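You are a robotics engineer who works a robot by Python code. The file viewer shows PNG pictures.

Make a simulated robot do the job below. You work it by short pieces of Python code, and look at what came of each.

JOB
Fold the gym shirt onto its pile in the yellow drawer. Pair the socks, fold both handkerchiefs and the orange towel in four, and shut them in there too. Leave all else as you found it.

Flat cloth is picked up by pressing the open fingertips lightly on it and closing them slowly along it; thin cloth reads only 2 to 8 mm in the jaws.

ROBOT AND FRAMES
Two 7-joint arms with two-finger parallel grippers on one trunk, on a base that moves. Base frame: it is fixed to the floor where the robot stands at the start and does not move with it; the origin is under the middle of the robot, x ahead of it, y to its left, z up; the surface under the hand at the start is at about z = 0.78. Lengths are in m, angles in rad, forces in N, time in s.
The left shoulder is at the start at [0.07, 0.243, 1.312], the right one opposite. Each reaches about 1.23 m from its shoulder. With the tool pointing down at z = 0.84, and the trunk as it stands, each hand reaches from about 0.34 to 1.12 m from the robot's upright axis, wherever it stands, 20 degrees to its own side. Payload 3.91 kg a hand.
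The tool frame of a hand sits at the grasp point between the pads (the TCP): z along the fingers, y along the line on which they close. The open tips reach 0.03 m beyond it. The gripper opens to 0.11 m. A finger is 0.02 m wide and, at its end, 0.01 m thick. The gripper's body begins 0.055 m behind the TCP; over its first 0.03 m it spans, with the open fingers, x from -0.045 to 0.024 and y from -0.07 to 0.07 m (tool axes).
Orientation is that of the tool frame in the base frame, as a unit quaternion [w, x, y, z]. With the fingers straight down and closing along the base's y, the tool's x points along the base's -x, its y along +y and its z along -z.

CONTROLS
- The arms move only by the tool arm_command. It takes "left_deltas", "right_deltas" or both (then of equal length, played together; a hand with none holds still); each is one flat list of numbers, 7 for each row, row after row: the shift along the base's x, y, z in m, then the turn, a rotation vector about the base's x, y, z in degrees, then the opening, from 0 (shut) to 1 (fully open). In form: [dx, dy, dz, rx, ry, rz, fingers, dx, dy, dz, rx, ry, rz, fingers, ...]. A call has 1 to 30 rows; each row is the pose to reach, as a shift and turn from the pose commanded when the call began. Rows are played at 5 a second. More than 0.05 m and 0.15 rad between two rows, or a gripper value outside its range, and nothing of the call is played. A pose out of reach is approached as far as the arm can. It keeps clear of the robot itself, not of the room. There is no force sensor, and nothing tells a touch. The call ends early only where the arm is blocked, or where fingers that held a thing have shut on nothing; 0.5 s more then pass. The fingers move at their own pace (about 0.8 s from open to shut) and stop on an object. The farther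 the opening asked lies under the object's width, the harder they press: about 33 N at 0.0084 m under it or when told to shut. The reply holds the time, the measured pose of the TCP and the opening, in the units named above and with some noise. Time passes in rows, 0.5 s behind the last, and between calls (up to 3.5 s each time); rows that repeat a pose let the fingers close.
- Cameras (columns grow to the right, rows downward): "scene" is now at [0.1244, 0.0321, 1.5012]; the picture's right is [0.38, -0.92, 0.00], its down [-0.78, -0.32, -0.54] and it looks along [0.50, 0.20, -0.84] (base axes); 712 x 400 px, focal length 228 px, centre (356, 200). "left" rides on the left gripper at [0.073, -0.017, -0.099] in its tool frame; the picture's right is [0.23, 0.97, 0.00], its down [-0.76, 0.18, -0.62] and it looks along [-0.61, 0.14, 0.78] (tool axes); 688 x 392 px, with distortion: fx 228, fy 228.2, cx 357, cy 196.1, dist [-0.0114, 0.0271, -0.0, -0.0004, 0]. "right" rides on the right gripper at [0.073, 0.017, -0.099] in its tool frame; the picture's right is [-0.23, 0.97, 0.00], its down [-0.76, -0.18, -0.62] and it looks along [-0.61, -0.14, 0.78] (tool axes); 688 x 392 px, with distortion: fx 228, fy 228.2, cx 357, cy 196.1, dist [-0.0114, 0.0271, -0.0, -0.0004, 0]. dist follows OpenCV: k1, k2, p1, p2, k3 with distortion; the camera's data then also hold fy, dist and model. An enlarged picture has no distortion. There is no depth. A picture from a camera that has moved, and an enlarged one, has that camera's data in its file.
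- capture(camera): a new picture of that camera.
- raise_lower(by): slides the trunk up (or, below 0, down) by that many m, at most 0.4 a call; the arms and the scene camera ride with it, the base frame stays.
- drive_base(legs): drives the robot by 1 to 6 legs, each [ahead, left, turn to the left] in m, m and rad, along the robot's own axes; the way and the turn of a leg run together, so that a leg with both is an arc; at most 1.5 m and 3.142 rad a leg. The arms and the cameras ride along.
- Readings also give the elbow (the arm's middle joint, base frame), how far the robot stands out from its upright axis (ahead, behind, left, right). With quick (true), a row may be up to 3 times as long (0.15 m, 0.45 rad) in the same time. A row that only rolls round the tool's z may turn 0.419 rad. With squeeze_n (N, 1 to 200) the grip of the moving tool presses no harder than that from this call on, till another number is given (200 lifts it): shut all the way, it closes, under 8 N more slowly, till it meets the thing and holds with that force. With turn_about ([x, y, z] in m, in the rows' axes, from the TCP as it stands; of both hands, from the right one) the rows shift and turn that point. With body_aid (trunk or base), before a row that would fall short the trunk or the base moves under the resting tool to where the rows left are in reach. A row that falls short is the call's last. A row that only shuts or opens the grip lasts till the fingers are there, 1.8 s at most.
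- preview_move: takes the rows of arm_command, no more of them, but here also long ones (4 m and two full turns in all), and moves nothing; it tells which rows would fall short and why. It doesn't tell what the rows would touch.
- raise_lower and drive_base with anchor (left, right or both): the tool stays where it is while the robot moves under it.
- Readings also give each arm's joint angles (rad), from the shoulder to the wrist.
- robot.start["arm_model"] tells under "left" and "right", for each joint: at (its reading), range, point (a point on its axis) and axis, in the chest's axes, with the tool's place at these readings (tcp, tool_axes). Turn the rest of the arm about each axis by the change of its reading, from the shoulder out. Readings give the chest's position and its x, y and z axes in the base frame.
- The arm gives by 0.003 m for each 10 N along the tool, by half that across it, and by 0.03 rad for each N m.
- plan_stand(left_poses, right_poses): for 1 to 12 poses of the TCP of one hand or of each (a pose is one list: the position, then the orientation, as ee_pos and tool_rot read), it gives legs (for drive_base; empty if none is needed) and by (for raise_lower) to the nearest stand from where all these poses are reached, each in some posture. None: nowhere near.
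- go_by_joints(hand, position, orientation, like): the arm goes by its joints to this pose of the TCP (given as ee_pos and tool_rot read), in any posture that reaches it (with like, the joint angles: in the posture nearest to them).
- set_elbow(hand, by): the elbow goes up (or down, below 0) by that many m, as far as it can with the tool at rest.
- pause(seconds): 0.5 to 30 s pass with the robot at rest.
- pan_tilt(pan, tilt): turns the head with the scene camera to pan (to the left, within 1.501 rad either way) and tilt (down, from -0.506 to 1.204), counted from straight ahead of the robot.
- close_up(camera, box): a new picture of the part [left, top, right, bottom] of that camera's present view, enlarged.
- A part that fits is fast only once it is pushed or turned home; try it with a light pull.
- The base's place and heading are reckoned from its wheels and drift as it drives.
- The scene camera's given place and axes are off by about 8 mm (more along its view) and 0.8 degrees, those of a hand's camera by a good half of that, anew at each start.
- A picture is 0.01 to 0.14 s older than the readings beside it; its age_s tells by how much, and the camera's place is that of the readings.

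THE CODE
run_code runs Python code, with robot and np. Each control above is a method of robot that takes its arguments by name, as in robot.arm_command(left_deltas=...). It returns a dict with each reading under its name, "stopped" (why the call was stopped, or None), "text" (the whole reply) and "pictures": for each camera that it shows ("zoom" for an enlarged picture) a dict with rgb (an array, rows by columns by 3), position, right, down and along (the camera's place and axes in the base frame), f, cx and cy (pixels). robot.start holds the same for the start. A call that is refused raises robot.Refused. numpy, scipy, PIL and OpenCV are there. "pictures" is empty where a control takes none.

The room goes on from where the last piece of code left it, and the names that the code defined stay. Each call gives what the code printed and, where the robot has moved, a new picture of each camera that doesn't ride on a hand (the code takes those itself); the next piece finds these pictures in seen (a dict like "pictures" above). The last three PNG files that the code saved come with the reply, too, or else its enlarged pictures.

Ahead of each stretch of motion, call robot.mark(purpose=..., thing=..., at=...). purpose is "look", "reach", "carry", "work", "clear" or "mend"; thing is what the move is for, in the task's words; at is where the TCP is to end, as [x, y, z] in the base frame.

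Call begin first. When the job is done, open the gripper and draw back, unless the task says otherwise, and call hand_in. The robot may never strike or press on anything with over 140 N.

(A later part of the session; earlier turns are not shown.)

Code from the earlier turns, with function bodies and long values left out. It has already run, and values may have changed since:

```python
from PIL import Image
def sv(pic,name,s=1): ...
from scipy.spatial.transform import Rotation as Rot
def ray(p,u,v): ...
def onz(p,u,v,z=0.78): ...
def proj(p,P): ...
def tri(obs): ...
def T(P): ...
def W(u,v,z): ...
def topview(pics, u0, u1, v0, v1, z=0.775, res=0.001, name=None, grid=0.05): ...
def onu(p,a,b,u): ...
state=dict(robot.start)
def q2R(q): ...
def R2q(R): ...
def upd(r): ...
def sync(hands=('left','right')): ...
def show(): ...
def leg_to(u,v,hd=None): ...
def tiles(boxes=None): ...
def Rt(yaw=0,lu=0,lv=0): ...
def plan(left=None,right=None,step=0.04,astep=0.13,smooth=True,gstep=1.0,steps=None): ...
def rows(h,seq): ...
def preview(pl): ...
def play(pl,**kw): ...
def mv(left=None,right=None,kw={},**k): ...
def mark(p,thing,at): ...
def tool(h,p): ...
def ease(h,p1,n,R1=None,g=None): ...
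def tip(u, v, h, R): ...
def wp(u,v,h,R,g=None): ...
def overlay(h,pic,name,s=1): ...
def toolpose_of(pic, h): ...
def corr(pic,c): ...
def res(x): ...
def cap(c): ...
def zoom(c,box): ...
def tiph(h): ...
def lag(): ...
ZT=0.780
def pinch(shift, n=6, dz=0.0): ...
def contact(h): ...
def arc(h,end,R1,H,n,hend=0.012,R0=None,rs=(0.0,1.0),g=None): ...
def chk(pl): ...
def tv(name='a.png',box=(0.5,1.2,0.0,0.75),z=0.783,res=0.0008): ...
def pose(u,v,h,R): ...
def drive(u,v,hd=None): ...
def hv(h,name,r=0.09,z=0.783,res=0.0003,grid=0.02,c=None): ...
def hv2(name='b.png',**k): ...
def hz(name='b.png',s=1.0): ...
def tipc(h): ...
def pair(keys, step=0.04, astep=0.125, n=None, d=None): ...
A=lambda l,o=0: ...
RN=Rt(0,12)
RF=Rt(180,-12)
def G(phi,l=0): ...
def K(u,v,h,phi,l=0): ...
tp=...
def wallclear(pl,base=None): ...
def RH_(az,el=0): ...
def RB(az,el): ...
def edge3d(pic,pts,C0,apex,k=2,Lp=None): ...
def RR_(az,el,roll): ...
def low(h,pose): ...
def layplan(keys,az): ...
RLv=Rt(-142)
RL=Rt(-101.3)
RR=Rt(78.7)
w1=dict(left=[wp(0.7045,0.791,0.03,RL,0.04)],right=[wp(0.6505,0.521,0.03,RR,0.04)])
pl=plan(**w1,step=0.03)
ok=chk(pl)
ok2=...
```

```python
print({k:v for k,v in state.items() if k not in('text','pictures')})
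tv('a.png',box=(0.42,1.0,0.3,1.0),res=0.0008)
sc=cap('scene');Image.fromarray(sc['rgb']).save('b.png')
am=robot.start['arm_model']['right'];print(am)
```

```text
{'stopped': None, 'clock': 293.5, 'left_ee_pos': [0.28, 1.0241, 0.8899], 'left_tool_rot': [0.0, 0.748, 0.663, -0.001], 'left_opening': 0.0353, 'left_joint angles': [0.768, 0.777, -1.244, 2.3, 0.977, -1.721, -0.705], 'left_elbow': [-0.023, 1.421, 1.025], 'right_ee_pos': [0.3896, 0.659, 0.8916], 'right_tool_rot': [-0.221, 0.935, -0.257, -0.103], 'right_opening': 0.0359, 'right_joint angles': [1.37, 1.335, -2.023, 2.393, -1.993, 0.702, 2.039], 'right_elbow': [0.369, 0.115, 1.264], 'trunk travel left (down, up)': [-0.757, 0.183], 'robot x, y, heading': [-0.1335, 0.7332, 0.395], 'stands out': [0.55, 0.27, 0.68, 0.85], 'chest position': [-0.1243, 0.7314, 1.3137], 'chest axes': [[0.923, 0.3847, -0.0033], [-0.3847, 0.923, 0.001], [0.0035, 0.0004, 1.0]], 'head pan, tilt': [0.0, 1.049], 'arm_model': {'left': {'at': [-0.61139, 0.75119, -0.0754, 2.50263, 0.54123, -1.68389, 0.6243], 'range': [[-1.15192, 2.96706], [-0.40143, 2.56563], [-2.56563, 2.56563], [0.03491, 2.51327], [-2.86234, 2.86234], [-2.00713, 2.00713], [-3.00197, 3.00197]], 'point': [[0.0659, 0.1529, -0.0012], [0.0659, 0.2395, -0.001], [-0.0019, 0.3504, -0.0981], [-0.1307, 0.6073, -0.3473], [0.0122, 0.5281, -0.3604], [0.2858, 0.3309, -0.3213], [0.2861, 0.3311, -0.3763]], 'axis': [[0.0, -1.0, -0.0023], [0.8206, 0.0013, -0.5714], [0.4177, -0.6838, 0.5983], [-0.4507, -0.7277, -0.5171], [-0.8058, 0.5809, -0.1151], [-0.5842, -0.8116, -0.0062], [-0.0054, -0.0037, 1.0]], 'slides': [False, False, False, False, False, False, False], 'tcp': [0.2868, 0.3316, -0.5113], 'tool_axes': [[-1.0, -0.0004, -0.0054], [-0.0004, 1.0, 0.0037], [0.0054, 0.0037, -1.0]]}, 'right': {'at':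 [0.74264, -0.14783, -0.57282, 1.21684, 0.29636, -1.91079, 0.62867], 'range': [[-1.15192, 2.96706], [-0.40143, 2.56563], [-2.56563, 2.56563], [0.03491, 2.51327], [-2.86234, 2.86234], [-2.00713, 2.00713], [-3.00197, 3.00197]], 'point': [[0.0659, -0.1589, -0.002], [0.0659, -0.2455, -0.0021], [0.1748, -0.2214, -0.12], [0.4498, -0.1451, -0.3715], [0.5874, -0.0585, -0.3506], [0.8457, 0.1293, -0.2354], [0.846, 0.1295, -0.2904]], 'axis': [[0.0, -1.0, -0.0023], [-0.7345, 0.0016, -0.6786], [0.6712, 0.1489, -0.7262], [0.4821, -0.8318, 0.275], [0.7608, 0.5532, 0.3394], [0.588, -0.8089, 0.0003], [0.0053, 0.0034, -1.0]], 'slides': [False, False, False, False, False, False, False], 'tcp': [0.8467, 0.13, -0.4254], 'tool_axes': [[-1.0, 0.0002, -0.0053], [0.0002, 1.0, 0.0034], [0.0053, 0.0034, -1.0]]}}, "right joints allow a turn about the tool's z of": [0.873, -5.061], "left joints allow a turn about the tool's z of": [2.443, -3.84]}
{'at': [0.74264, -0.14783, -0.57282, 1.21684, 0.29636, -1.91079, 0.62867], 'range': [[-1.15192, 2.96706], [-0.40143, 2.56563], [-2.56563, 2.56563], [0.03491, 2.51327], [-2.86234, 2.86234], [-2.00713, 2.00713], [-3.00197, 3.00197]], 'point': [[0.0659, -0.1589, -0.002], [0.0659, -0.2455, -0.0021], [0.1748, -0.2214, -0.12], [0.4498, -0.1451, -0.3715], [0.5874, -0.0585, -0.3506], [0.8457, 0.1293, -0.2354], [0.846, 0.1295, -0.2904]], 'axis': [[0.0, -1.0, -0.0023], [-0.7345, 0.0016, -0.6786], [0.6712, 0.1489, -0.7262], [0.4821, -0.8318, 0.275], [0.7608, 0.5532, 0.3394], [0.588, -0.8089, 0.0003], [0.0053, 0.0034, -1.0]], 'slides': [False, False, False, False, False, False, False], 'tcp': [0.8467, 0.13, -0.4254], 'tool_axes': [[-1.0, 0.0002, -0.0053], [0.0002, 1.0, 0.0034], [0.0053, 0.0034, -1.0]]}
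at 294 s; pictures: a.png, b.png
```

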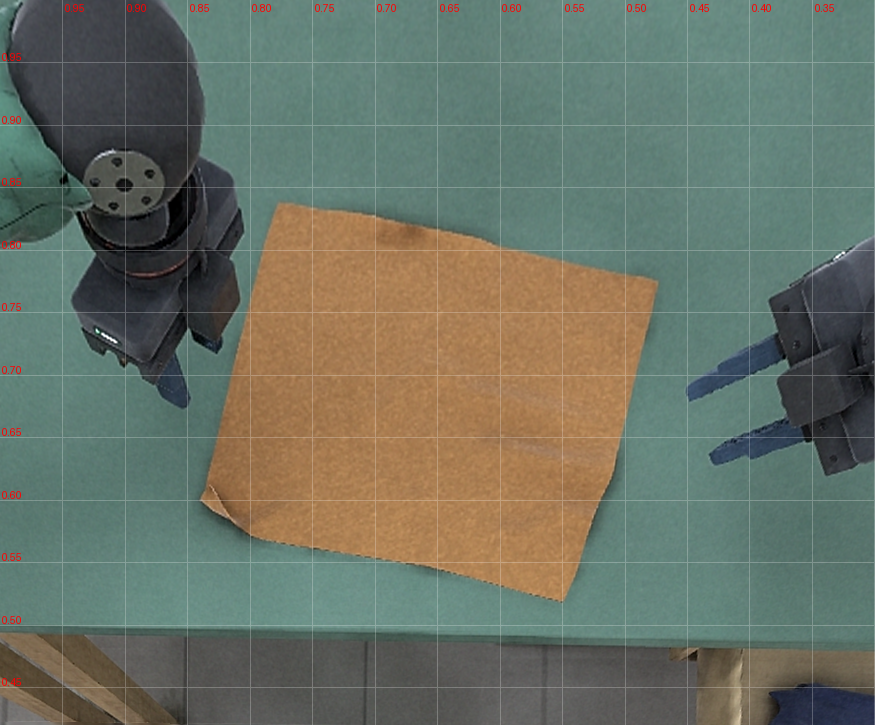

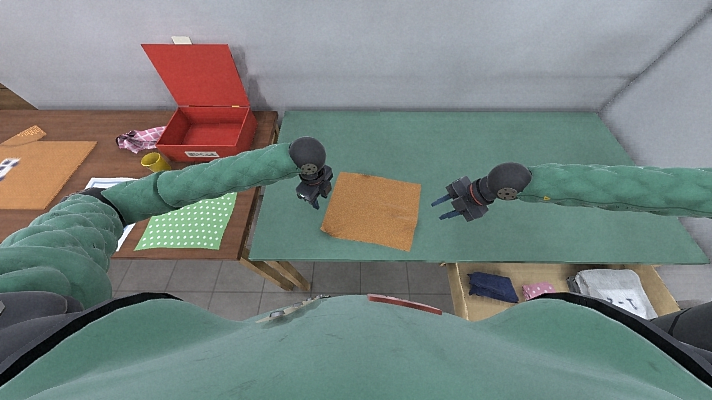

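```python
from scipy.optimize import least_squares
def FK(h,q,full=False):
    am=robot.start['arm_model'][h];R=Rot.identity();t=np.zeros(3);pts=[]
    for i in range(7):
        p=np.array(am['point'][i]);a=np.array(am['axis'][i]);a=a/np.linalg.norm(a)
        pts.append(R.apply(p)+t)
        Ri=Rot.from_rotvec(a*(q[i]-am['at'][i]));ti=p-Ri.apply(p)
        t=R.apply(ti)+t;R=R*Ri
    C=Rot.from_matrix(np.array(state['chest axes']).T);c=np.array(state['chest position'])
    P=C.apply(R.apply(am['tcp'])+t)+c;Rr=C*R*Rot.from_matrix(np.array(am['tool_axes']).T)
    return (P,Rr,[C.apply(p)+c for p in pts]) if full else (P,Rr)
def IK(h,P,R,like,w=0.02):
    rg=np.array(robot.start['arm_model'][h]['range'])
    def f(q):
        p,r=FK(h,q);return np.r_[(p-P)*10,(r*R.inv()).as_rotvec()*2,w*(q-like)]
    s=least_squares(f,np.clip(like,rg[:,0]+1e-3,rg[:,1]-1e-3),bounds=(rg[:,0],rg[:,1]));return s.x,np.linalg.norm(f(s.x)[:6])
q0=np.array(state['right_joint angles']);p,r=FK('right',q0);print(p-state['right_ee_pos'],(r*q2R(state['right_tool_rot']).inv()).magnitude())
Rr_=Rt(78.7);Pg=W(*tp(0.6505,0.521,0.06,Rr_)[0])
for like in([1.0,0.9,-1.4,2.2,1.1,-1.5,-0.2],[1.37,1.34,-2.02,2.39,1.15,-1.5,-0.2],[1.2,1.1,-1.7,2.3,1.15,-1.5,-0.2]):
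    q1,e=IK('right',Pg,Rr_,np.array(like));print(np.round(q1,2),e)
    for s in np.linspace(0,1,11):
        p,r=FK('right',q0+(q1-q0)*s);print('  ',np.round(T(p+0.03*r.apply([0,0,1]))-[0,0,ZT],3),low('right',(p,r)),np.round(T(r.apply([0,0,1])),2))
```

```text
[-0.0017 -0.0032 -0.001 ] 0.0050467130599547
[ 0.91  0.97 -1.45  2.32  1.02 -1.51 -0.05] 5.8890740854759675e-05
   [0.618 0.464 0.084] 0.126 [ 0.12  0.46 -0.88]
   [0.619 0.531 0.121] 0.136 [ 0.08  0.7  -0.71]
   [0.64  0.58  0.166] 0.145 [ 0.14  0.85 -0.5 ]
   [0.678 0.608 0.205] 0.154 [ 0.28  0.9  -0.33]
   [0.725 0.614 0.226] 0.16 [ 0.46  0.86 -0.23]
   [0.769 0.603 0.223] 0.158 [ 0.63  0.73 -0.24]
   [0.797 0.583 0.196] 0.149 [ 0.74  0.57 -0.37]
   [0.799 0.561 0.153] 0.14 [ 0.73  0.39 -0.56]
   [0.772 0.542 0.107] 0.132 [ 0.58  0.24 -0.78]
   [0.719 0.529 0.072] 0.128 [ 0.33  0.11 -0.94]
   [0.651 0.521 0.06 ] 0.145 [-0.  0. -1.]
[ 1.29  0.96 -1.87  2.32  1.08 -1.31  0.07] 8.733384709792289e-05
   [0.618 0.464 0.084] 0.126 [ 0.12  0.46 -0.88]
   [0.614 0.526 0.117] 0.135 [ 0.06  0.68 -0.73]
   [0.63  0.574 0.157] 0.141 [ 0.09  0.83 -0.55]
   [0.662 0.603 0.191] 0.148 [ 0.21  0.9  -0.39]
   [0.704 0.614 0.209] 0.152 [ 0.37  0.88 -0.31]
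   [0.744 0.61  0.206] 0.15 [ 0.52  0.79 -0.32]
   [0.771 0.596 0.182] 0.144 [ 0.62  0.65 -0.43]
   [0.777 0.576 0.144] 0.136 [ 0.63  0.49 -0.61]
   [0.757 0.556 0.103] 0.133 [ 0.51  0.32 -0.8 ]
   [0.712 0.537 0.071] 0.13 [ 0.29  0.15 -0.94]
   [0.65  0.521 0.06 ] 0.145 [-0.  0. -1.]
[ 1.12  0.98 -1.68  2.32  1.05 -1.41  0.02] 7.038580681887318e-05
   [0.618 0.464 0.084] 0.126 [ 0.12  0.46 -0.88]
   [0.617 0.528 0.119] 0.136 [ 0.07  0.69 -0.72]
   [0.635 0.576 0.161] 0.142 [ 0.12  0.84 -0.53]
   [0.67  0.604 0.197] 0.151 [ 0.24  0.9  -0.36]
   [0.714 0.612 0.217] 0.156 [ 0.42  0.87 -0.27]
   [0.756 0.605 0.213] 0.154 [ 0.58  0.76 -0.29]
   [0.784 0.588 0.188] 0.146 [ 0.68  0.61 -0.4 ]
   [0.788 0.568 0.148] 0.138 [ 0.68  0.44 -0.59]
   [0.764 0.548 0.105] 0.132 [ 0.55  0.28 -0.79]
   [0.716 0.533 0.072] 0.129 [ 0.31  0.13 -0.94]
   [0.651 0.521 0.06 ] 0.145 [-0.  0. -1.]
at 294 s; pictures: none, as the robot has not moved
```

```python
q1,e=IK('right',Pg,Rr_,np.array([1.0,0.9,-1.4,2.2,1.1,-1.5,-0.2]))
mark('reach','orange towel',tp(0.6505,0.521,0.0,Rr_)[0])
xq=Rr_.as_quat();r=robot.go_by_joints(hand='right',position=[float(x) for x in Pg],orientation=[float(xq[3]),float(xq[0]),float(xq[1]),float(xq[2])],like=[float(x) for x in q1])
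upd(r);sync(('right',));print(r['text'][:300]);show()
Rl_=Rt(-101.3)
mv(left=[tp(0.7045,0.791,0.025,Rl_,0.04)],right=[tp(0.6505,0.521,0.025,Rr_,0.04)],step=0.03)
show();hv2('b.png',r=0.08);tv('a.png',box=(0.42,1.0,0.3,1.0),res=0.0008)
```

```text
clock: 298.8
left_ee_pos: [0.2798, 1.0245, 0.8896]
left_tool_rot: [0.0, 0.748, 0.663, -0.001]
left_opening: 0.0353
left_joint angles: [0.768, 0.777, -1.244, 2.3, 0.976, -1.721, -0.703]
left_elbow: [-0.023, 1.421, 1.025]
right_ee_pos: [0.3923, 0.7355, 0.8703]
right_tool_rot: [0.001, 0.777, -0.63, -0.
left tcp [0.6608 0.8314 0.8896] cmd [0.66 0.83 0.89] open 0.0353 elbow [0.5387 1.3152 1.025 ] q [ 0.77  0.78 -1.24  2.3   0.98 -1.72 -0.7 ]
right tcp [0.6503 0.5215 0.8703] cmd [0.6503 0.5215 0.8703] open 0.0359 elbow [0.4935 0.0473 1.107 ] q [ 0.89  0.98 -1.42  2.33  1.01 -1.52 -0.05]
base [0.1661 0.7265] -0.5681670923324823 chest z 1.3135 t 298.8 stopped None
preview 3 rows: every row is in reach
left tcp [0.7056 0.7922 0.834 ] cmd [0.7045 0.791  0.835 ] open 0.0383 elbow [0.5473 1.2668 0.981 ] q [ 0.71  0.66 -1.23  2.13  0.89 -1.7  -0.45]
right tcp [0.6506 0.5214 0.8344] cmd [0.6505 0.521  0.835 ] open 0.0399 elbow [0.4889 0.0516 1.093 ] q [ 0.85  0.97 -1.45  2.28  0.95 -1.47 -0.06]
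base [0.1661 0.7265] -0.5681670923324823 chest z 1.3136 t 299.9 stopped None
at 300 s; pictures: scene, b.png, a.png
```

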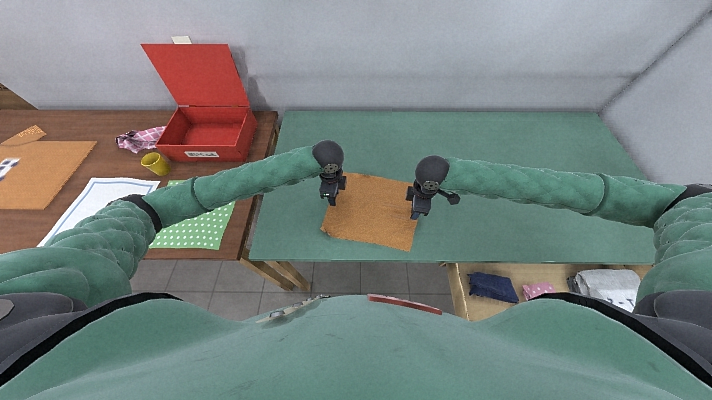

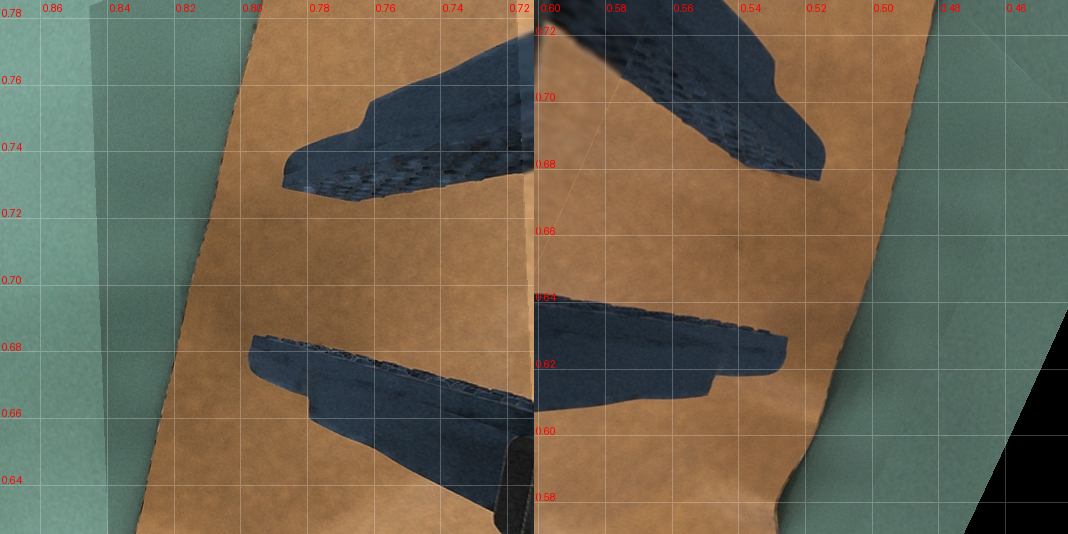

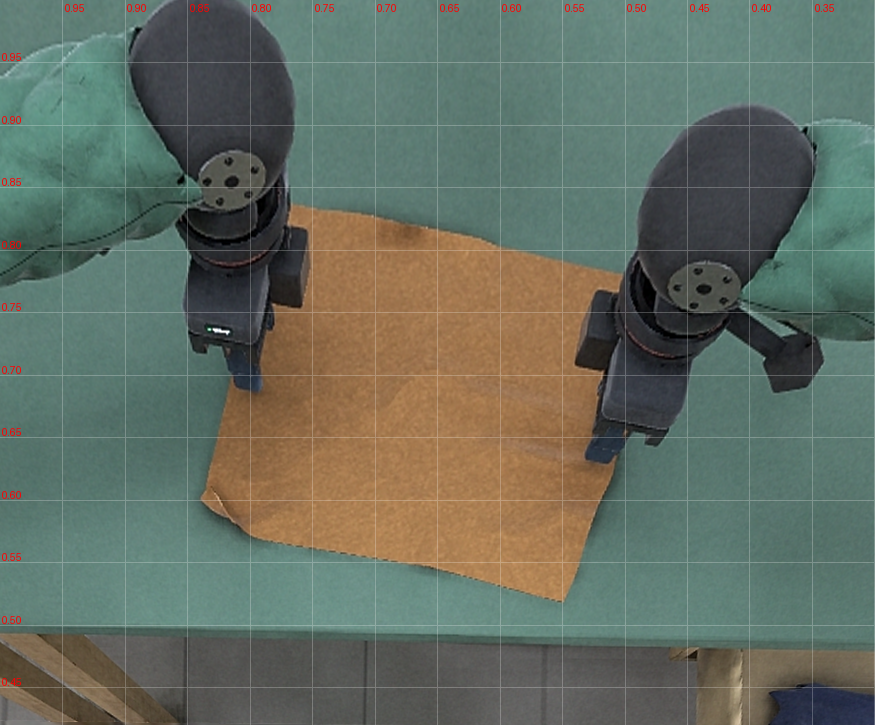

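```python
pl={'left':ease('left',tp(0.7045,0.792,0.0,Rl_)[0],4),'right':ease('right',tp(0.6495,0.520,0.0,Rr_)[0],4)}
play(pl);lag()
```

```text
left tip z 0.7819 lag [0.5957 0.9553 1.9   ] open 0.0383
right tip z 0.7815 lag [0.1776 0.2332 1.6   ] open 0.0398
at 301 s; pictures: scene
```

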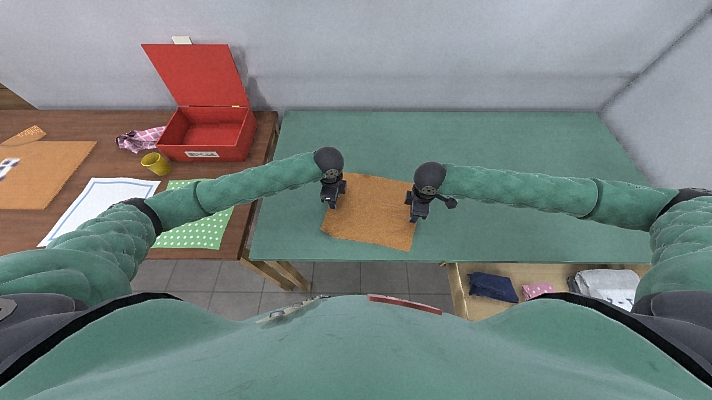

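```python
pinch({'left':(0,0),'right':(0,0)},n=6);lag();hz('b.png');tv('a.png',box=(0.42,1.0,0.3,1.0),res=0.0008)
```

```text
left tip z 0.7819 lag [0.53   1.3099 1.9   ] open 0.0024
right tip z 0.7816 lag [0.0988 0.0494 1.6   ] open 0.0024
at 304 s; pictures: scene, b.png, a.png
```

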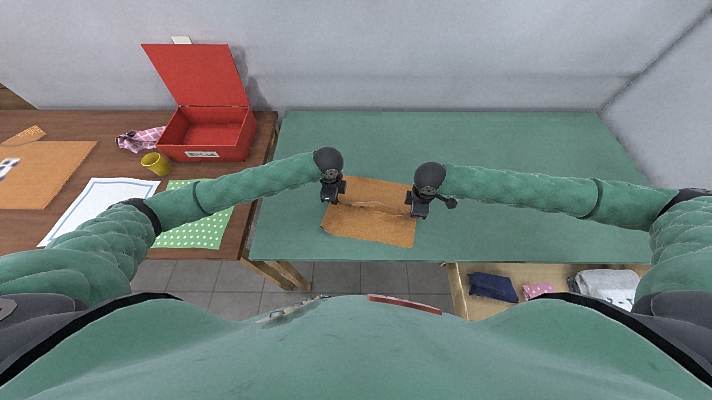

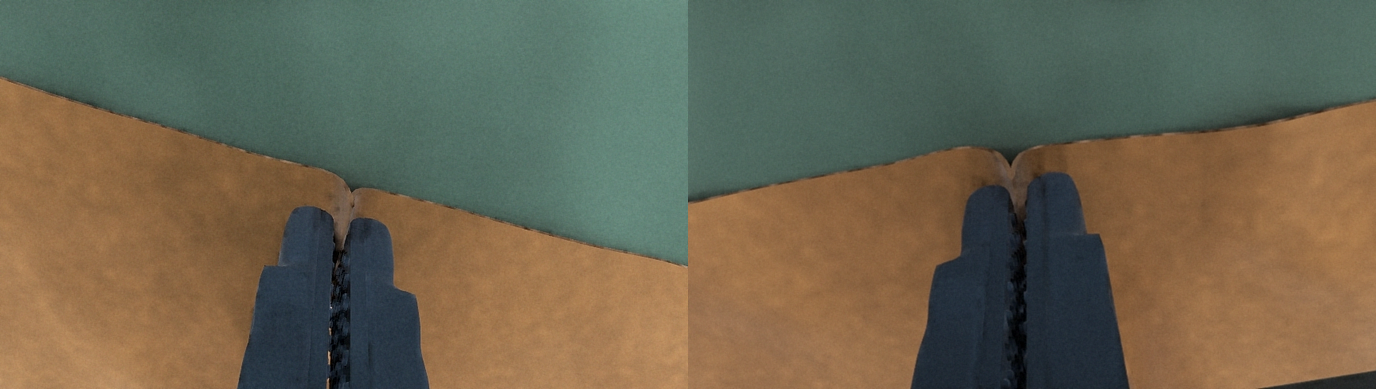

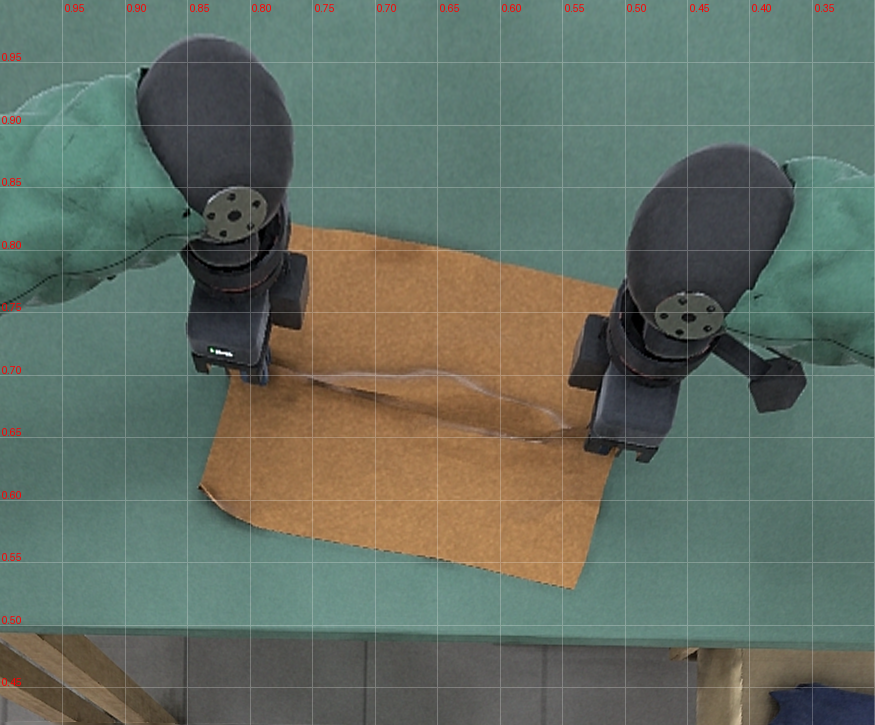

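```python
c0=(tipc('left')+tipc('right'))/2;print(c0)
keys=[(c0[0],c0[1],0.07,-101.4,Rl_,Rr_),(c0[0]+0.01,c0[1],0.135,-100,Rt(-100),Rt(80)),(0.78,0.67,0.15,-94,Rt(-94,4),Rt(86,4)),(0.87,0.68,0.145,-90,*A(8))]
pl=pair(keys,step=0.03)
lay=[(0.85,0.68,0.118,-90,*A(15)),(0.82,0.68,0.10,-90,*A(23)),(0.77,0.68,0.052,-90,*A(35)),(0.715,0.68,0.013,-90,*A(47))]
if chk(pl) and chk(pair(keys+lay)):
    mark('work','orange towel',(0.87,0.68,ZT+0.175));play(pl);show()
    sc=cap('scene');zz=zoom('scene',[270,110,490,234]);hz('b.png')
    Image.fromarray(zz['rgb']).save('a.png')
    Image.fromarray(np.hstack([cap('left')['rgb'],cap('right')['rgb']])).save('c.png')
```

```text
[0.677 0.656 0.   ]
left max step 0.03159693591131977 0.03376485552111934
right max step 0.03494254608036135 0.03376485552111934
preview 14 rows: every row is in reach
left max step 0.04185434146533784 0.11431855334136422
right max step 0.04847369940043584 0.11431855334136423
preview 17 rows: every row is in reach
left tcp [0.8666 0.8199 0.9546] cmd [0.8658 0.8188 0.9547] open 0.0024 elbow [0.6237 1.27   1.079 ] q [ 0.99  0.67 -1.2   1.98  1.02 -1.67 -0.39]
right tcp [0.8664 0.5411 0.9548] cmd [0.8658 0.5412 0.9547] open 0.0024 elbow [0.5897 0.1041 1.141 ] q [ 1.1   0.82 -1.33  2.01  1.1  -1.54 -0.44]
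base [0.1661 0.7265] -0.5681670923324823 chest z 1.3144 t 307.4 stopped None
at 308 s; pictures: scene, b.png, a.png, c.png
```

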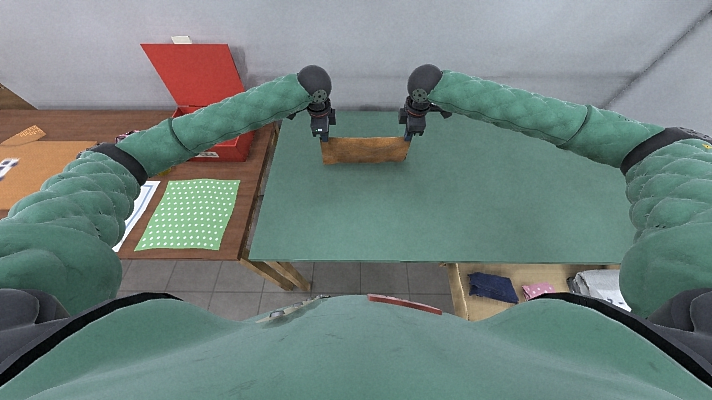

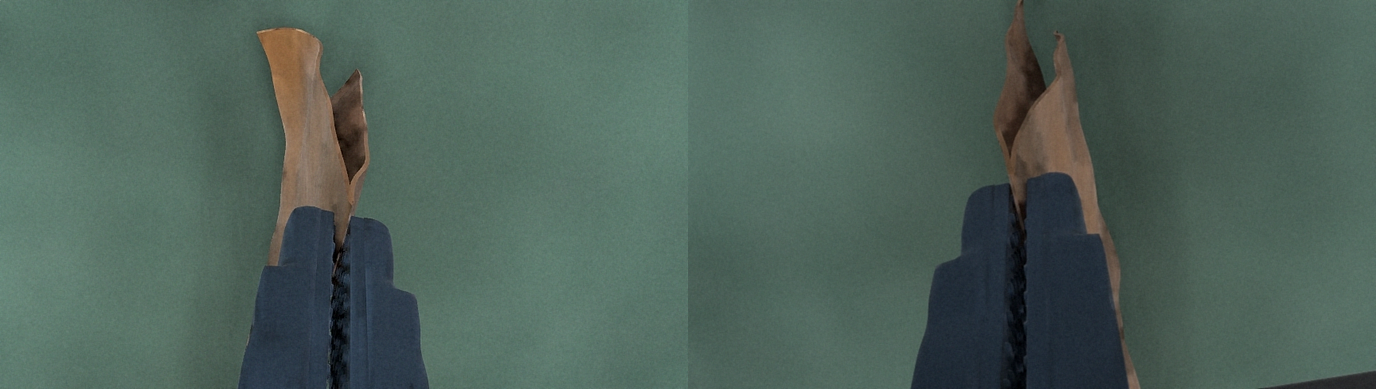

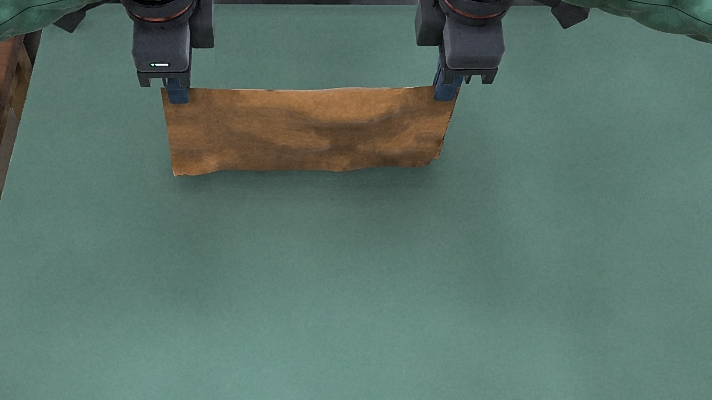

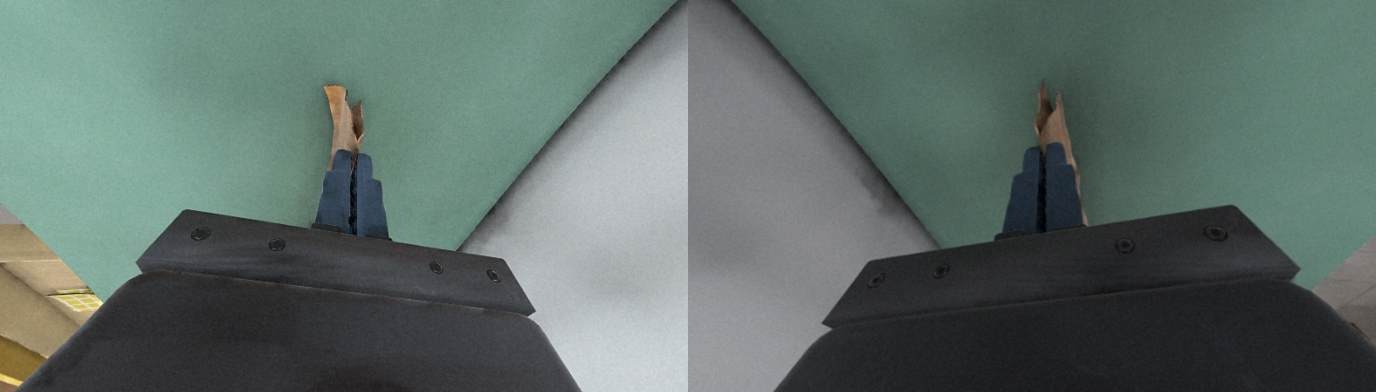

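```python
zl=zoom('left',[235,75,475,215]);zr=zoom('right',[240,80,480,220]);zs=zoom('scene',[300,115,430,188])
Image.fromarray(zs['rgb']).save('a.png')
```

```text
at 308 s; pictures: a.png
```

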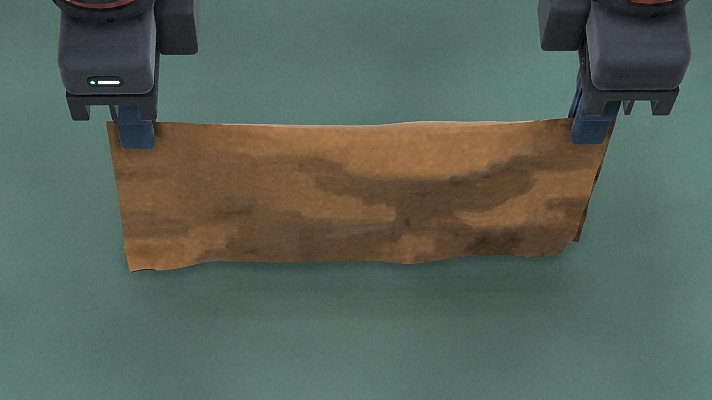

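```python
for o in([(zs,130,271),(zl,258,31)],[(zs,578,241),(zr,1021-688,0)],[(zs,560,254),(zr,1058-688,34)]):
    X,e=tri(o);print(T(X)-[0,0,ZT],np.round(e,4))
```

```text
[0.8524 0.8386 0.0325] [0.0007 0.0007]
[0.8863 0.5214 0.0179] [0.0003 0.0003]
[0.8751 0.5356 0.0174] [0. 0.]
at 308 s; pictures: none, as the robot has not moved
```

```python
lay=[(0.85,0.68,0.122,-90,*A(15)),(0.82,0.68,0.103,-90,*A(23)),(0.77,0.68,0.055,-90,*A(35)),(0.71,0.68,0.013,-90,*A(47))]
pl=pair(lay,step=0.022)
print(low('left',pl['left'][-1]),low('right',pl['right'][-1]))
if chk(pl):
    mark('work','orange towel',T(pl['left'][-1][0]+pl['right'][-1][0])/2);play(pl);lag()
    tv('a.png',box=(0.6,1.0,0.42,0.94),res=0.0006);hz('b.png')
```

```text
0.02 0.02
left max step 0.023030072384207154 0.08099998767810974
right max step 0.02303007238420716 0.08099998767810981
preview 12 rows: every row is in reach
left tip z 0.7899 lag [1.2014 1.2261 0.14  ] open 0.0024
right tip z 0.7895 lag [ 0.6299 -0.3082 -0.46  ] open 0.0024
at 311 s; pictures: scene, a.png, b.png
```

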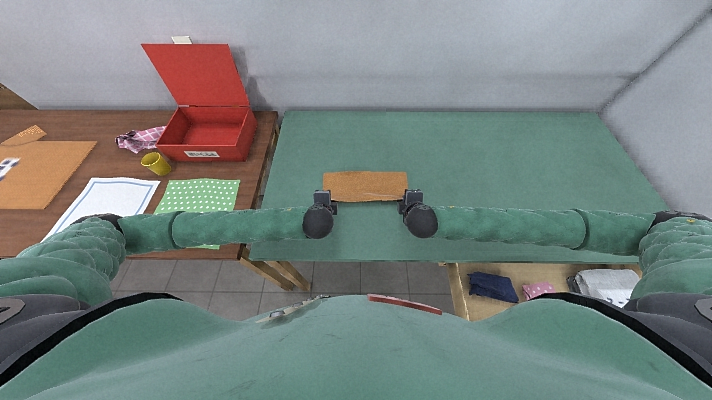

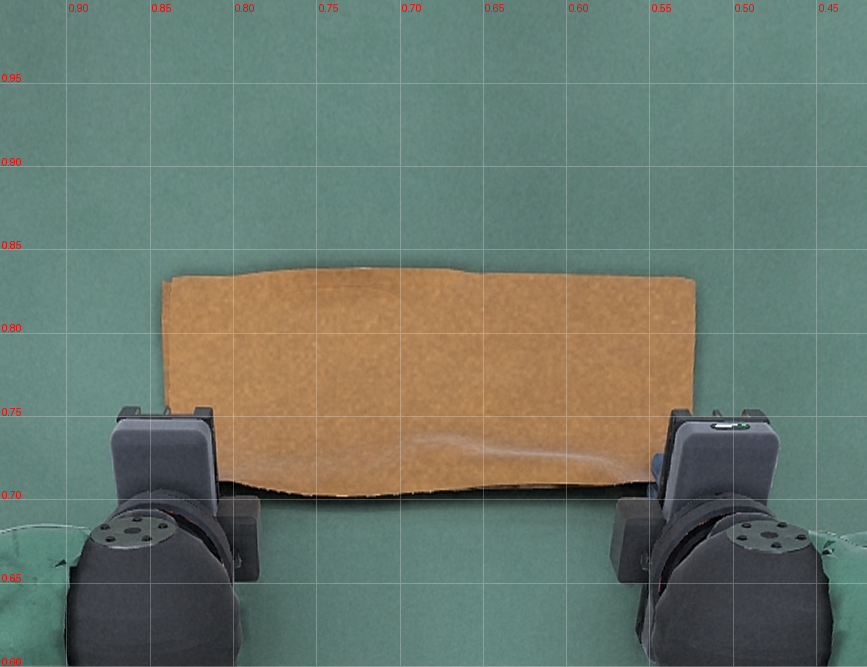

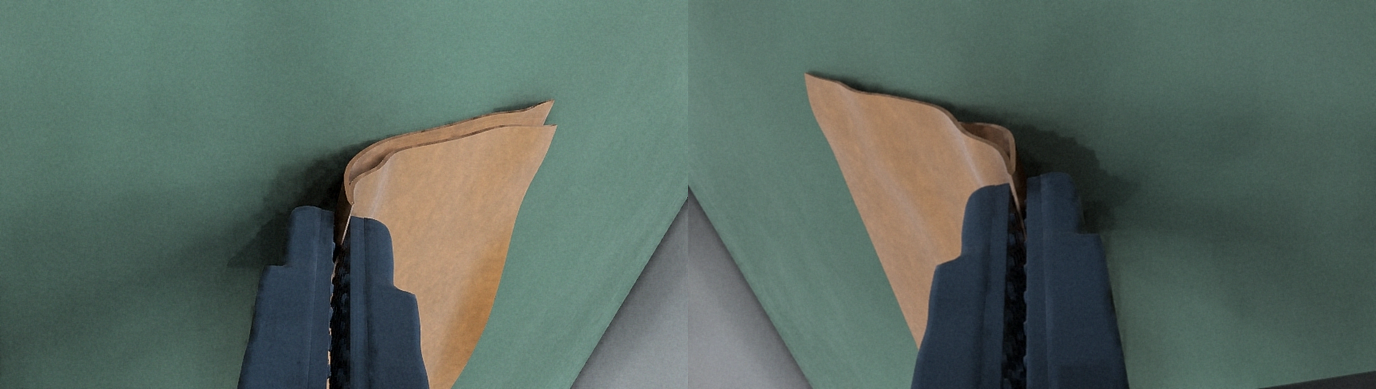

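```python
a,b=tipc('left'),tipc('right');print(a,b)
L_=[tp(a[0]-0.002,a[1],0.019,A(47)[0],0.018),tp(a[0]-0.032,a[1],0.035,A(47)[0],0.02),tp(0.675,0.80,0.07,Rt(-65,30),0.03),tp(0.69,0.74,0.065,Rt(-20,15),0.04),tp(0.705,0.69,0.04,RN,0.04)]
R_=[tp(b[0]-0.002,b[1],0.019,A(47)[1],0.018),tp(b[0]-0.032,b[1],0.035,A(47)[1],0.02),tp(0.73,0.55,0.08,Rt(115,20),0.03),tp(0.82,0.61,0.07,Rt(160,-5),0.04),tp(0.83,0.675,0.04,RF,0.04)]
p1=plan(L_[:1],R_[:1],step=0.01,gstep=0.08);print(len(p1['left']))
plall=plan(L_,R_,step=0.035,astep=0.14);ok=chk(plall)
if ok:
    mark('clear','orange towel',L_[1][0]);play(p1)
    pl=plan(L_[1:],R_[1:],step=0.03,astep=0.14)
    mark('reach','orange towel',L_[-1][0]);play(pl);show()
    tv('a.png',box=(0.6,1.0,0.42,0.94),res=0.0006);hv2('b.png',r=0.17,res=0.0005)
```

```text
[0.71   0.8188 0.013 ] [0.71   0.5412 0.013 ]
3
left max step 0.03570212453288037 0.13134185505285978
right max step 0.035813775519322445 0.13755360614781964
preview 15 rows: every row is in reach
left tcp [0.6996 0.6899 0.8486] cmd [0.6988 0.69   0.8493] open 0.0383 elbow [0.454  1.1023 0.833 ] q [ 0.37  0.32 -0.93  2.13  0.34 -1.96  1.07]
right tcp [0.8366 0.6745 0.8487] cmd [0.8362 0.675  0.8493] open 0.0409 elbow [0.6795 0.2223 1.133 ] q [ 1.19  0.55 -1.61  1.76  1.4  -1.47 -1.93]
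base [0.1661 0.7265] -0.5681670923324823 chest z 1.3146 t 316.3 stopped None
at 316 s; pictures: scene, a.png, b.png
```

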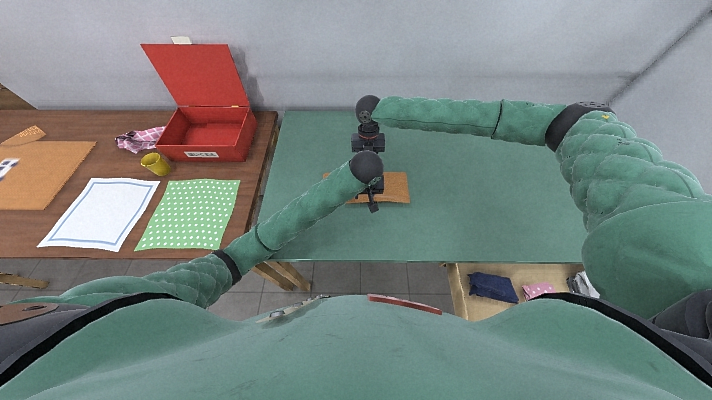

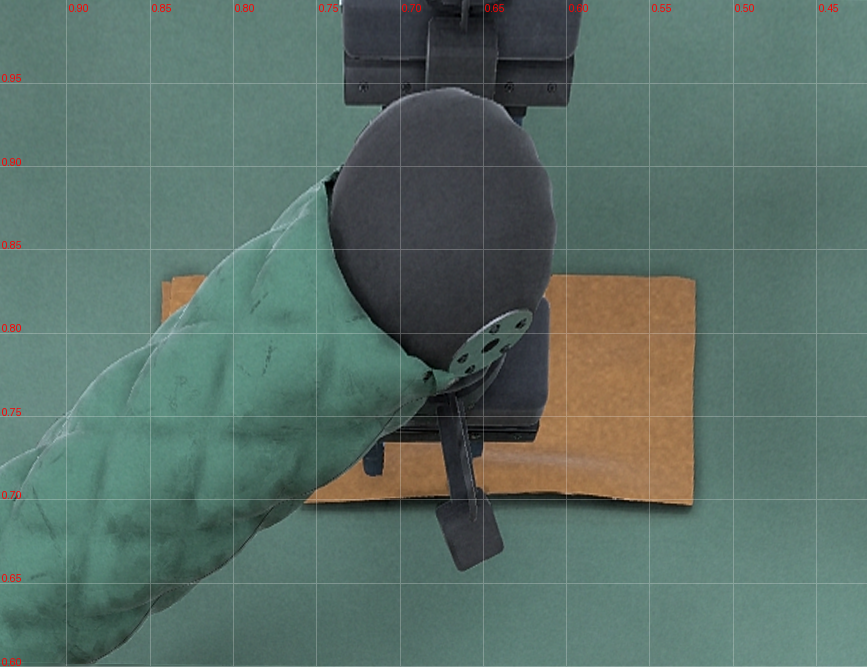

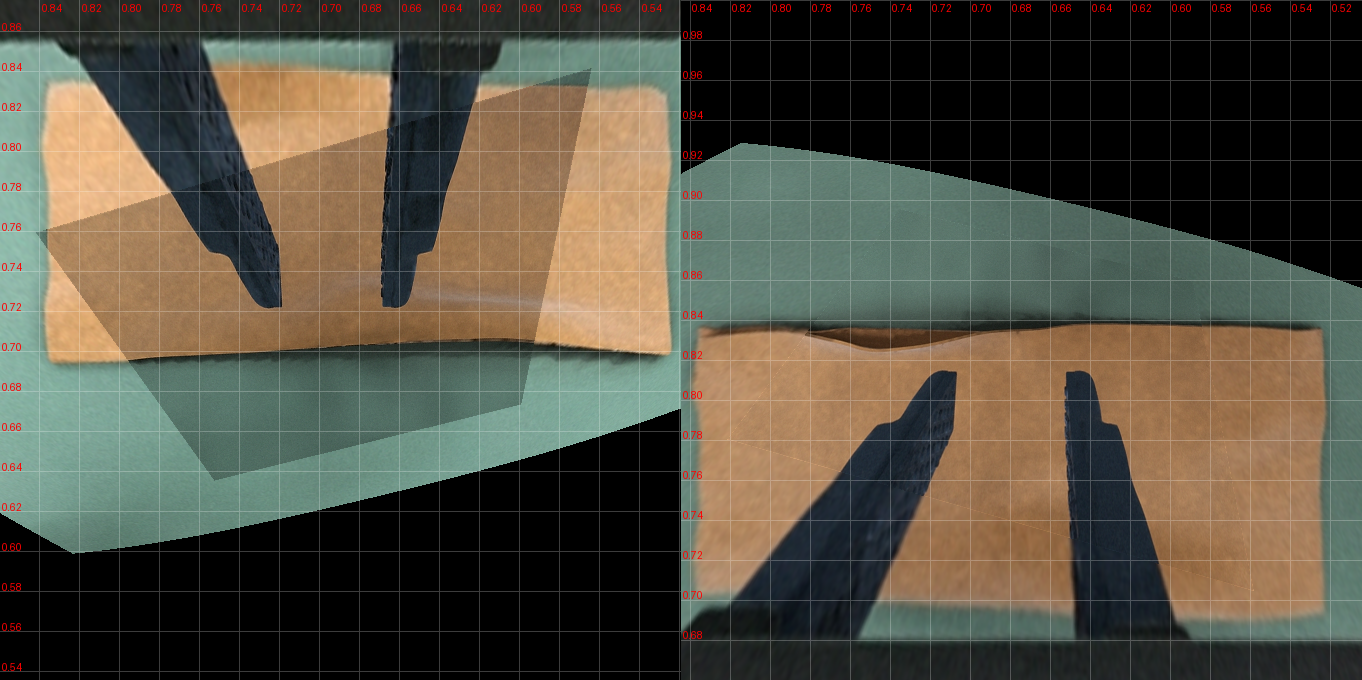

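```python
mark('reach','orange towel',wp(0.709,0.681,0.0,RN)[0])
r=robot.set_elbow(hand='left',by=0.2);upd(r);print(r['text'][:200]);show()
pl={'left':ease('left',wp(0.709,0.681,0.001,RN)[0],5),'right':ease('right',wp(0.829,0.681,0.001,RF)[0],5)}
if state['left_elbow'][2]>0.95 and chk(pl):
    play(pl);lag();show();hz('b.png')
```

```text
clock: 318.5
left_ee_pos: [0.3712, 0.9106, 0.8487]
left_tool_rot: [0.103, -0.2, 0.974, 0.021]
left_opening: 0.0383
left_joint angles: [0.963, 0.51, -1.552, 2.136, 0.757, -1.625, 1.607]
left_elbow: [0.
left tcp [0.6999 0.6907 0.8487] cmd [0.6988 0.69   0.8493] open 0.0383 elbow [0.6467 1.1916 1.033 ] q [ 0.96  0.51 -1.55  2.14  0.76 -1.62  1.61]
right tcp [0.8365 0.6743 0.8486] cmd [0.8362 0.675  0.8493] open 0.0409 elbow [0.6804 0.2219 1.136 ] q [ 1.2   0.56 -1.62  1.77  1.4  -1.46 -1.92]
base [0.1661 0.7265] -0.5681670923324823 chest z 1.3144 t 318.5 stopped None
left max step 0.012491630026967307 0.0
right max step 0.012029424071828474 0.0
preview 5 rows: every row is in reach
left tip z 0.7822 lag [1.1231 0.4628 1.1765] open 0.0383
right tip z 0.7822 lag [ 0.8591 -0.7086  1.2765] open 0.0398
left tcp [0.7137 0.6815 0.8136] cmd [0.7125 0.681  0.8124] open 0.0383 elbow [0.6446 1.1816 1.022 ] q [ 0.94  0.49 -1.57  2.06  0.73 -1.57  1.58]
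right tcp [0.8263 0.6803 0.8137] cmd [0.8255 0.681  0.8124] open 0.0398 elbow [0.676  0.2292 1.117 ] q [ 1.16  0.54 -1.64  1.75  1.36 -1.43 -1.92]
base [0.1661 0.7265] -0.5681670923324823 chest z 1.3152 t 320.0 stopped None
at 320 s; pictures: scene, b.png
```

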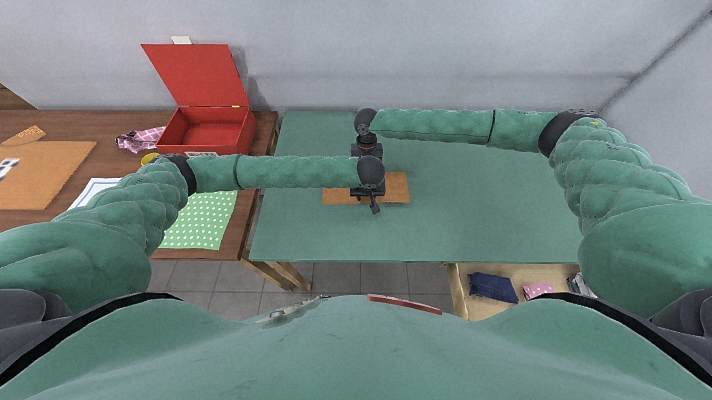

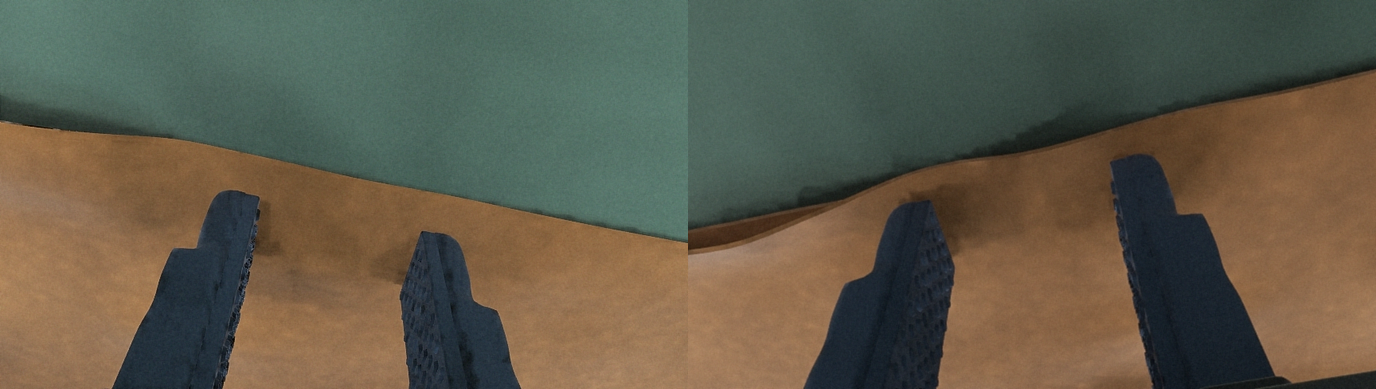

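```python
pinch({'left':(0,0),'right':(0,0)},n=6,dz=-0.0005);lag();hz('b.png');hv2('a.png',r=0.17,res=0.0005)
```

```text
left tip z 0.7821 lag [1.2544 0.5153 1.5765] open 0.0034
right tip z 0.7823 lag [ 0.7147 -0.5379  1.7765] open 0.0023
at 323 s; pictures: scene, b.png, a.png
```

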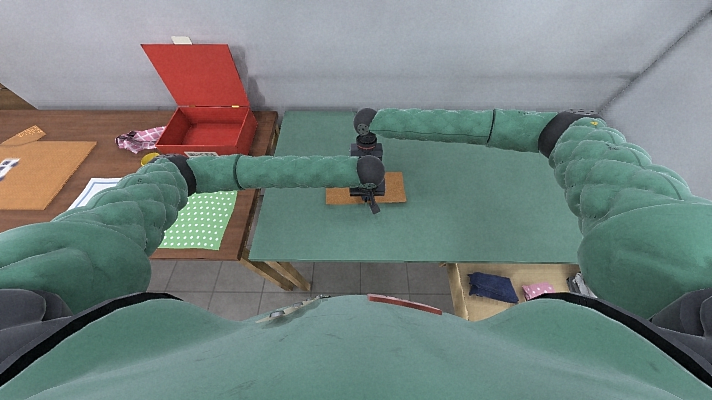

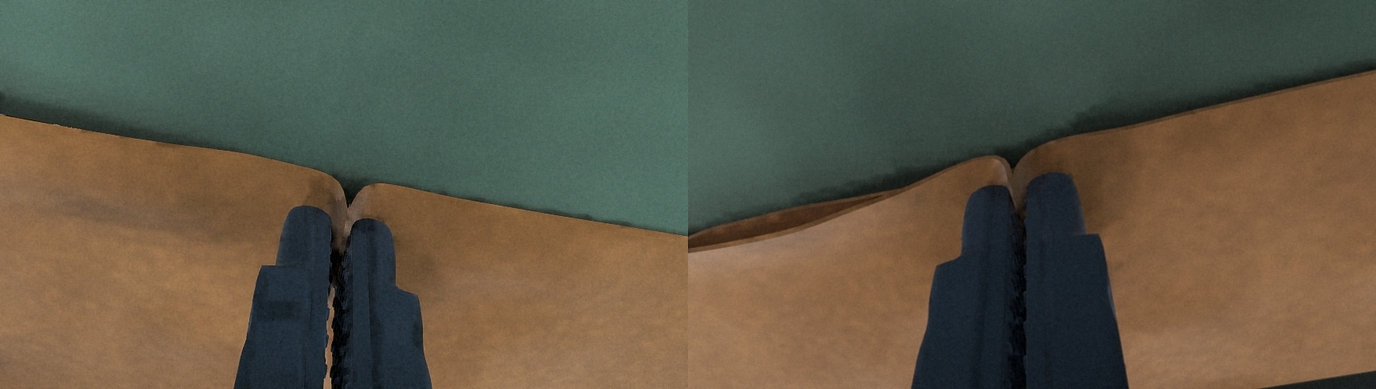

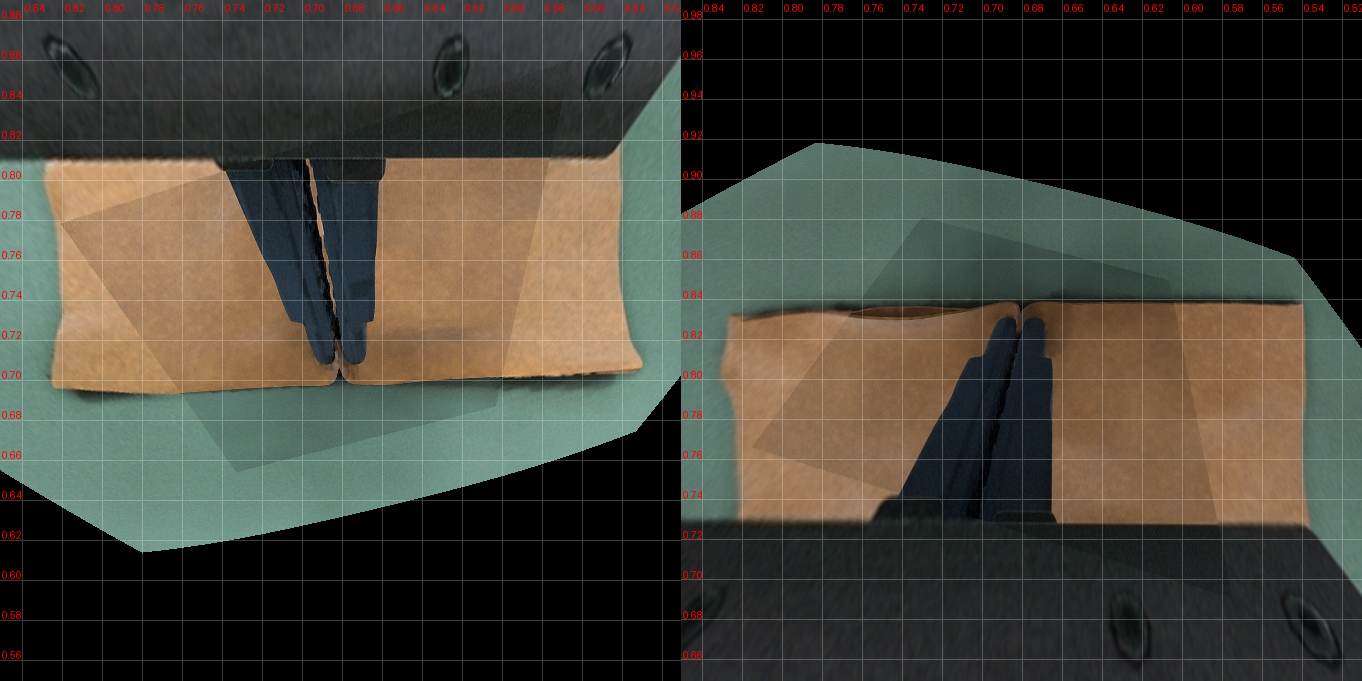

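```python
c0=(tipc('left')+tipc('right'))/2;print(c0,tipc('left'),tipc('right'))
pl=pair([K(c0[0],c0[1],0.09,0),K(c0[0],c0[1],0.175,0)],step=0.03)
if chk(pl):
    mark('work','orange towel',(c0[0],c0[1],ZT+0.205));play(pl);lag();show();hz('b.png')
    Image.fromarray(zoom('scene',[270,110,470,222])['rgb']).save('a.png')
```

```text
[0.769  0.681  0.0026] [0.7188 0.681  0.0026] [0.8192 0.681  0.0026]
left max step 0.027809819853519824 5.69097710009939e-17
right max step 0.027809819853519824 0.0
preview 8 rows: every row is in reach
left tip z 0.9529 lag [ 1.215   0.4234 -0.0444] open 0.0034
right tip z 0.9529 lag [ 0.4652 -0.8661 -0.0444] open 0.0023
left tcp [0.7138 0.6814 0.9843] cmd [0.7125 0.681  0.9843] open 0.0034 elbow [0.6875 1.1752 1.086 ] q [ 1.09  0.48 -1.41  2.22  0.97 -1.79  1.64]
right tcp [0.8259 0.6801 0.9843] cmd [0.8255 0.681  0.9843] open 0.0023 elbow [0.692  0.2082 1.195 ] q [ 1.32  0.58 -1.53  1.9   1.53 -1.59 -1.84]
base [0.1661 0.7265] -0.5681670923324823 chest z 1.3141 t 325.0 stopped None
at 327 s; pictures: scene, b.png, a.png
```

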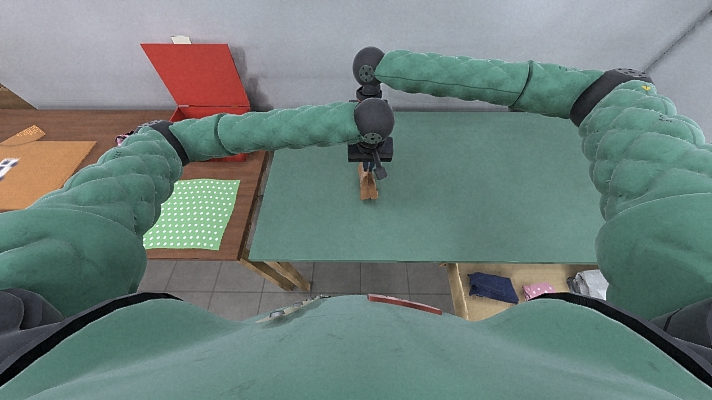

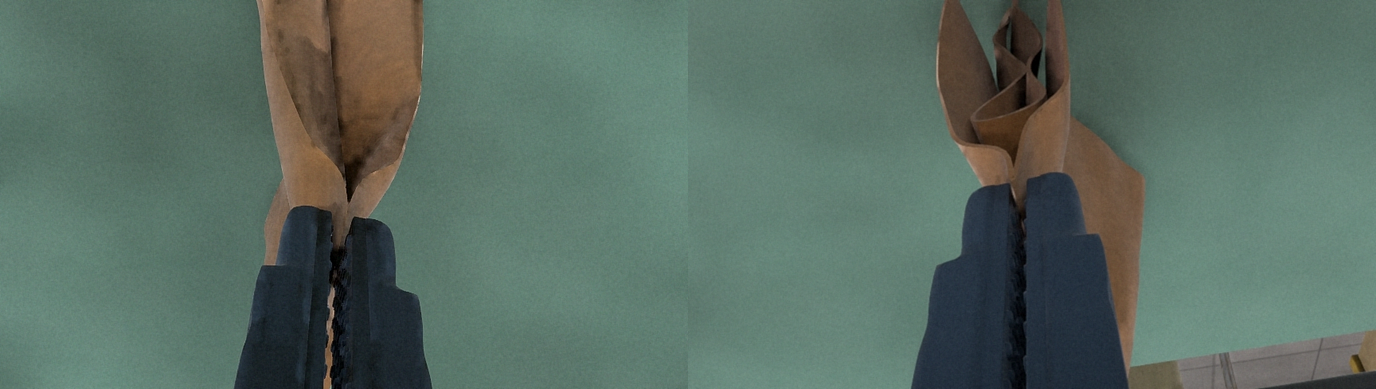

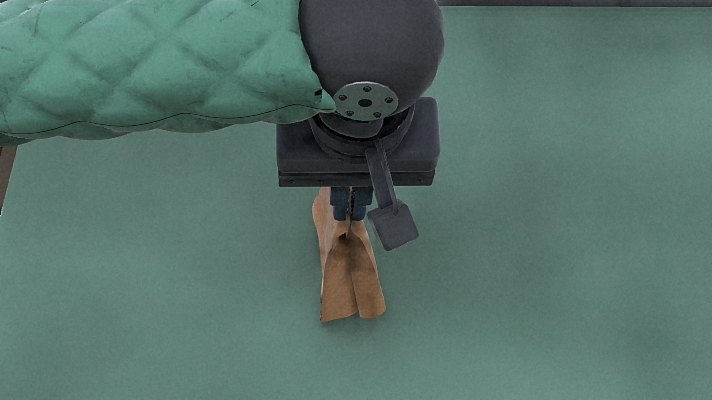

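```python
Image.fromarray(np.hstack([zoom('left',[200,10,520,192])['rgb'],zoom('right',[200,10,520,192])['rgb']])).save('b.png')
Image.fromarray(zoom('right',[290,40,420,160])['rgb']).save('c.png')
Image.fromarray(zoom('scene',[320,150,420,206])['rgb']).save('a.png')
```

```text
at 327 s; pictures: b.png, c.png, a.png
```

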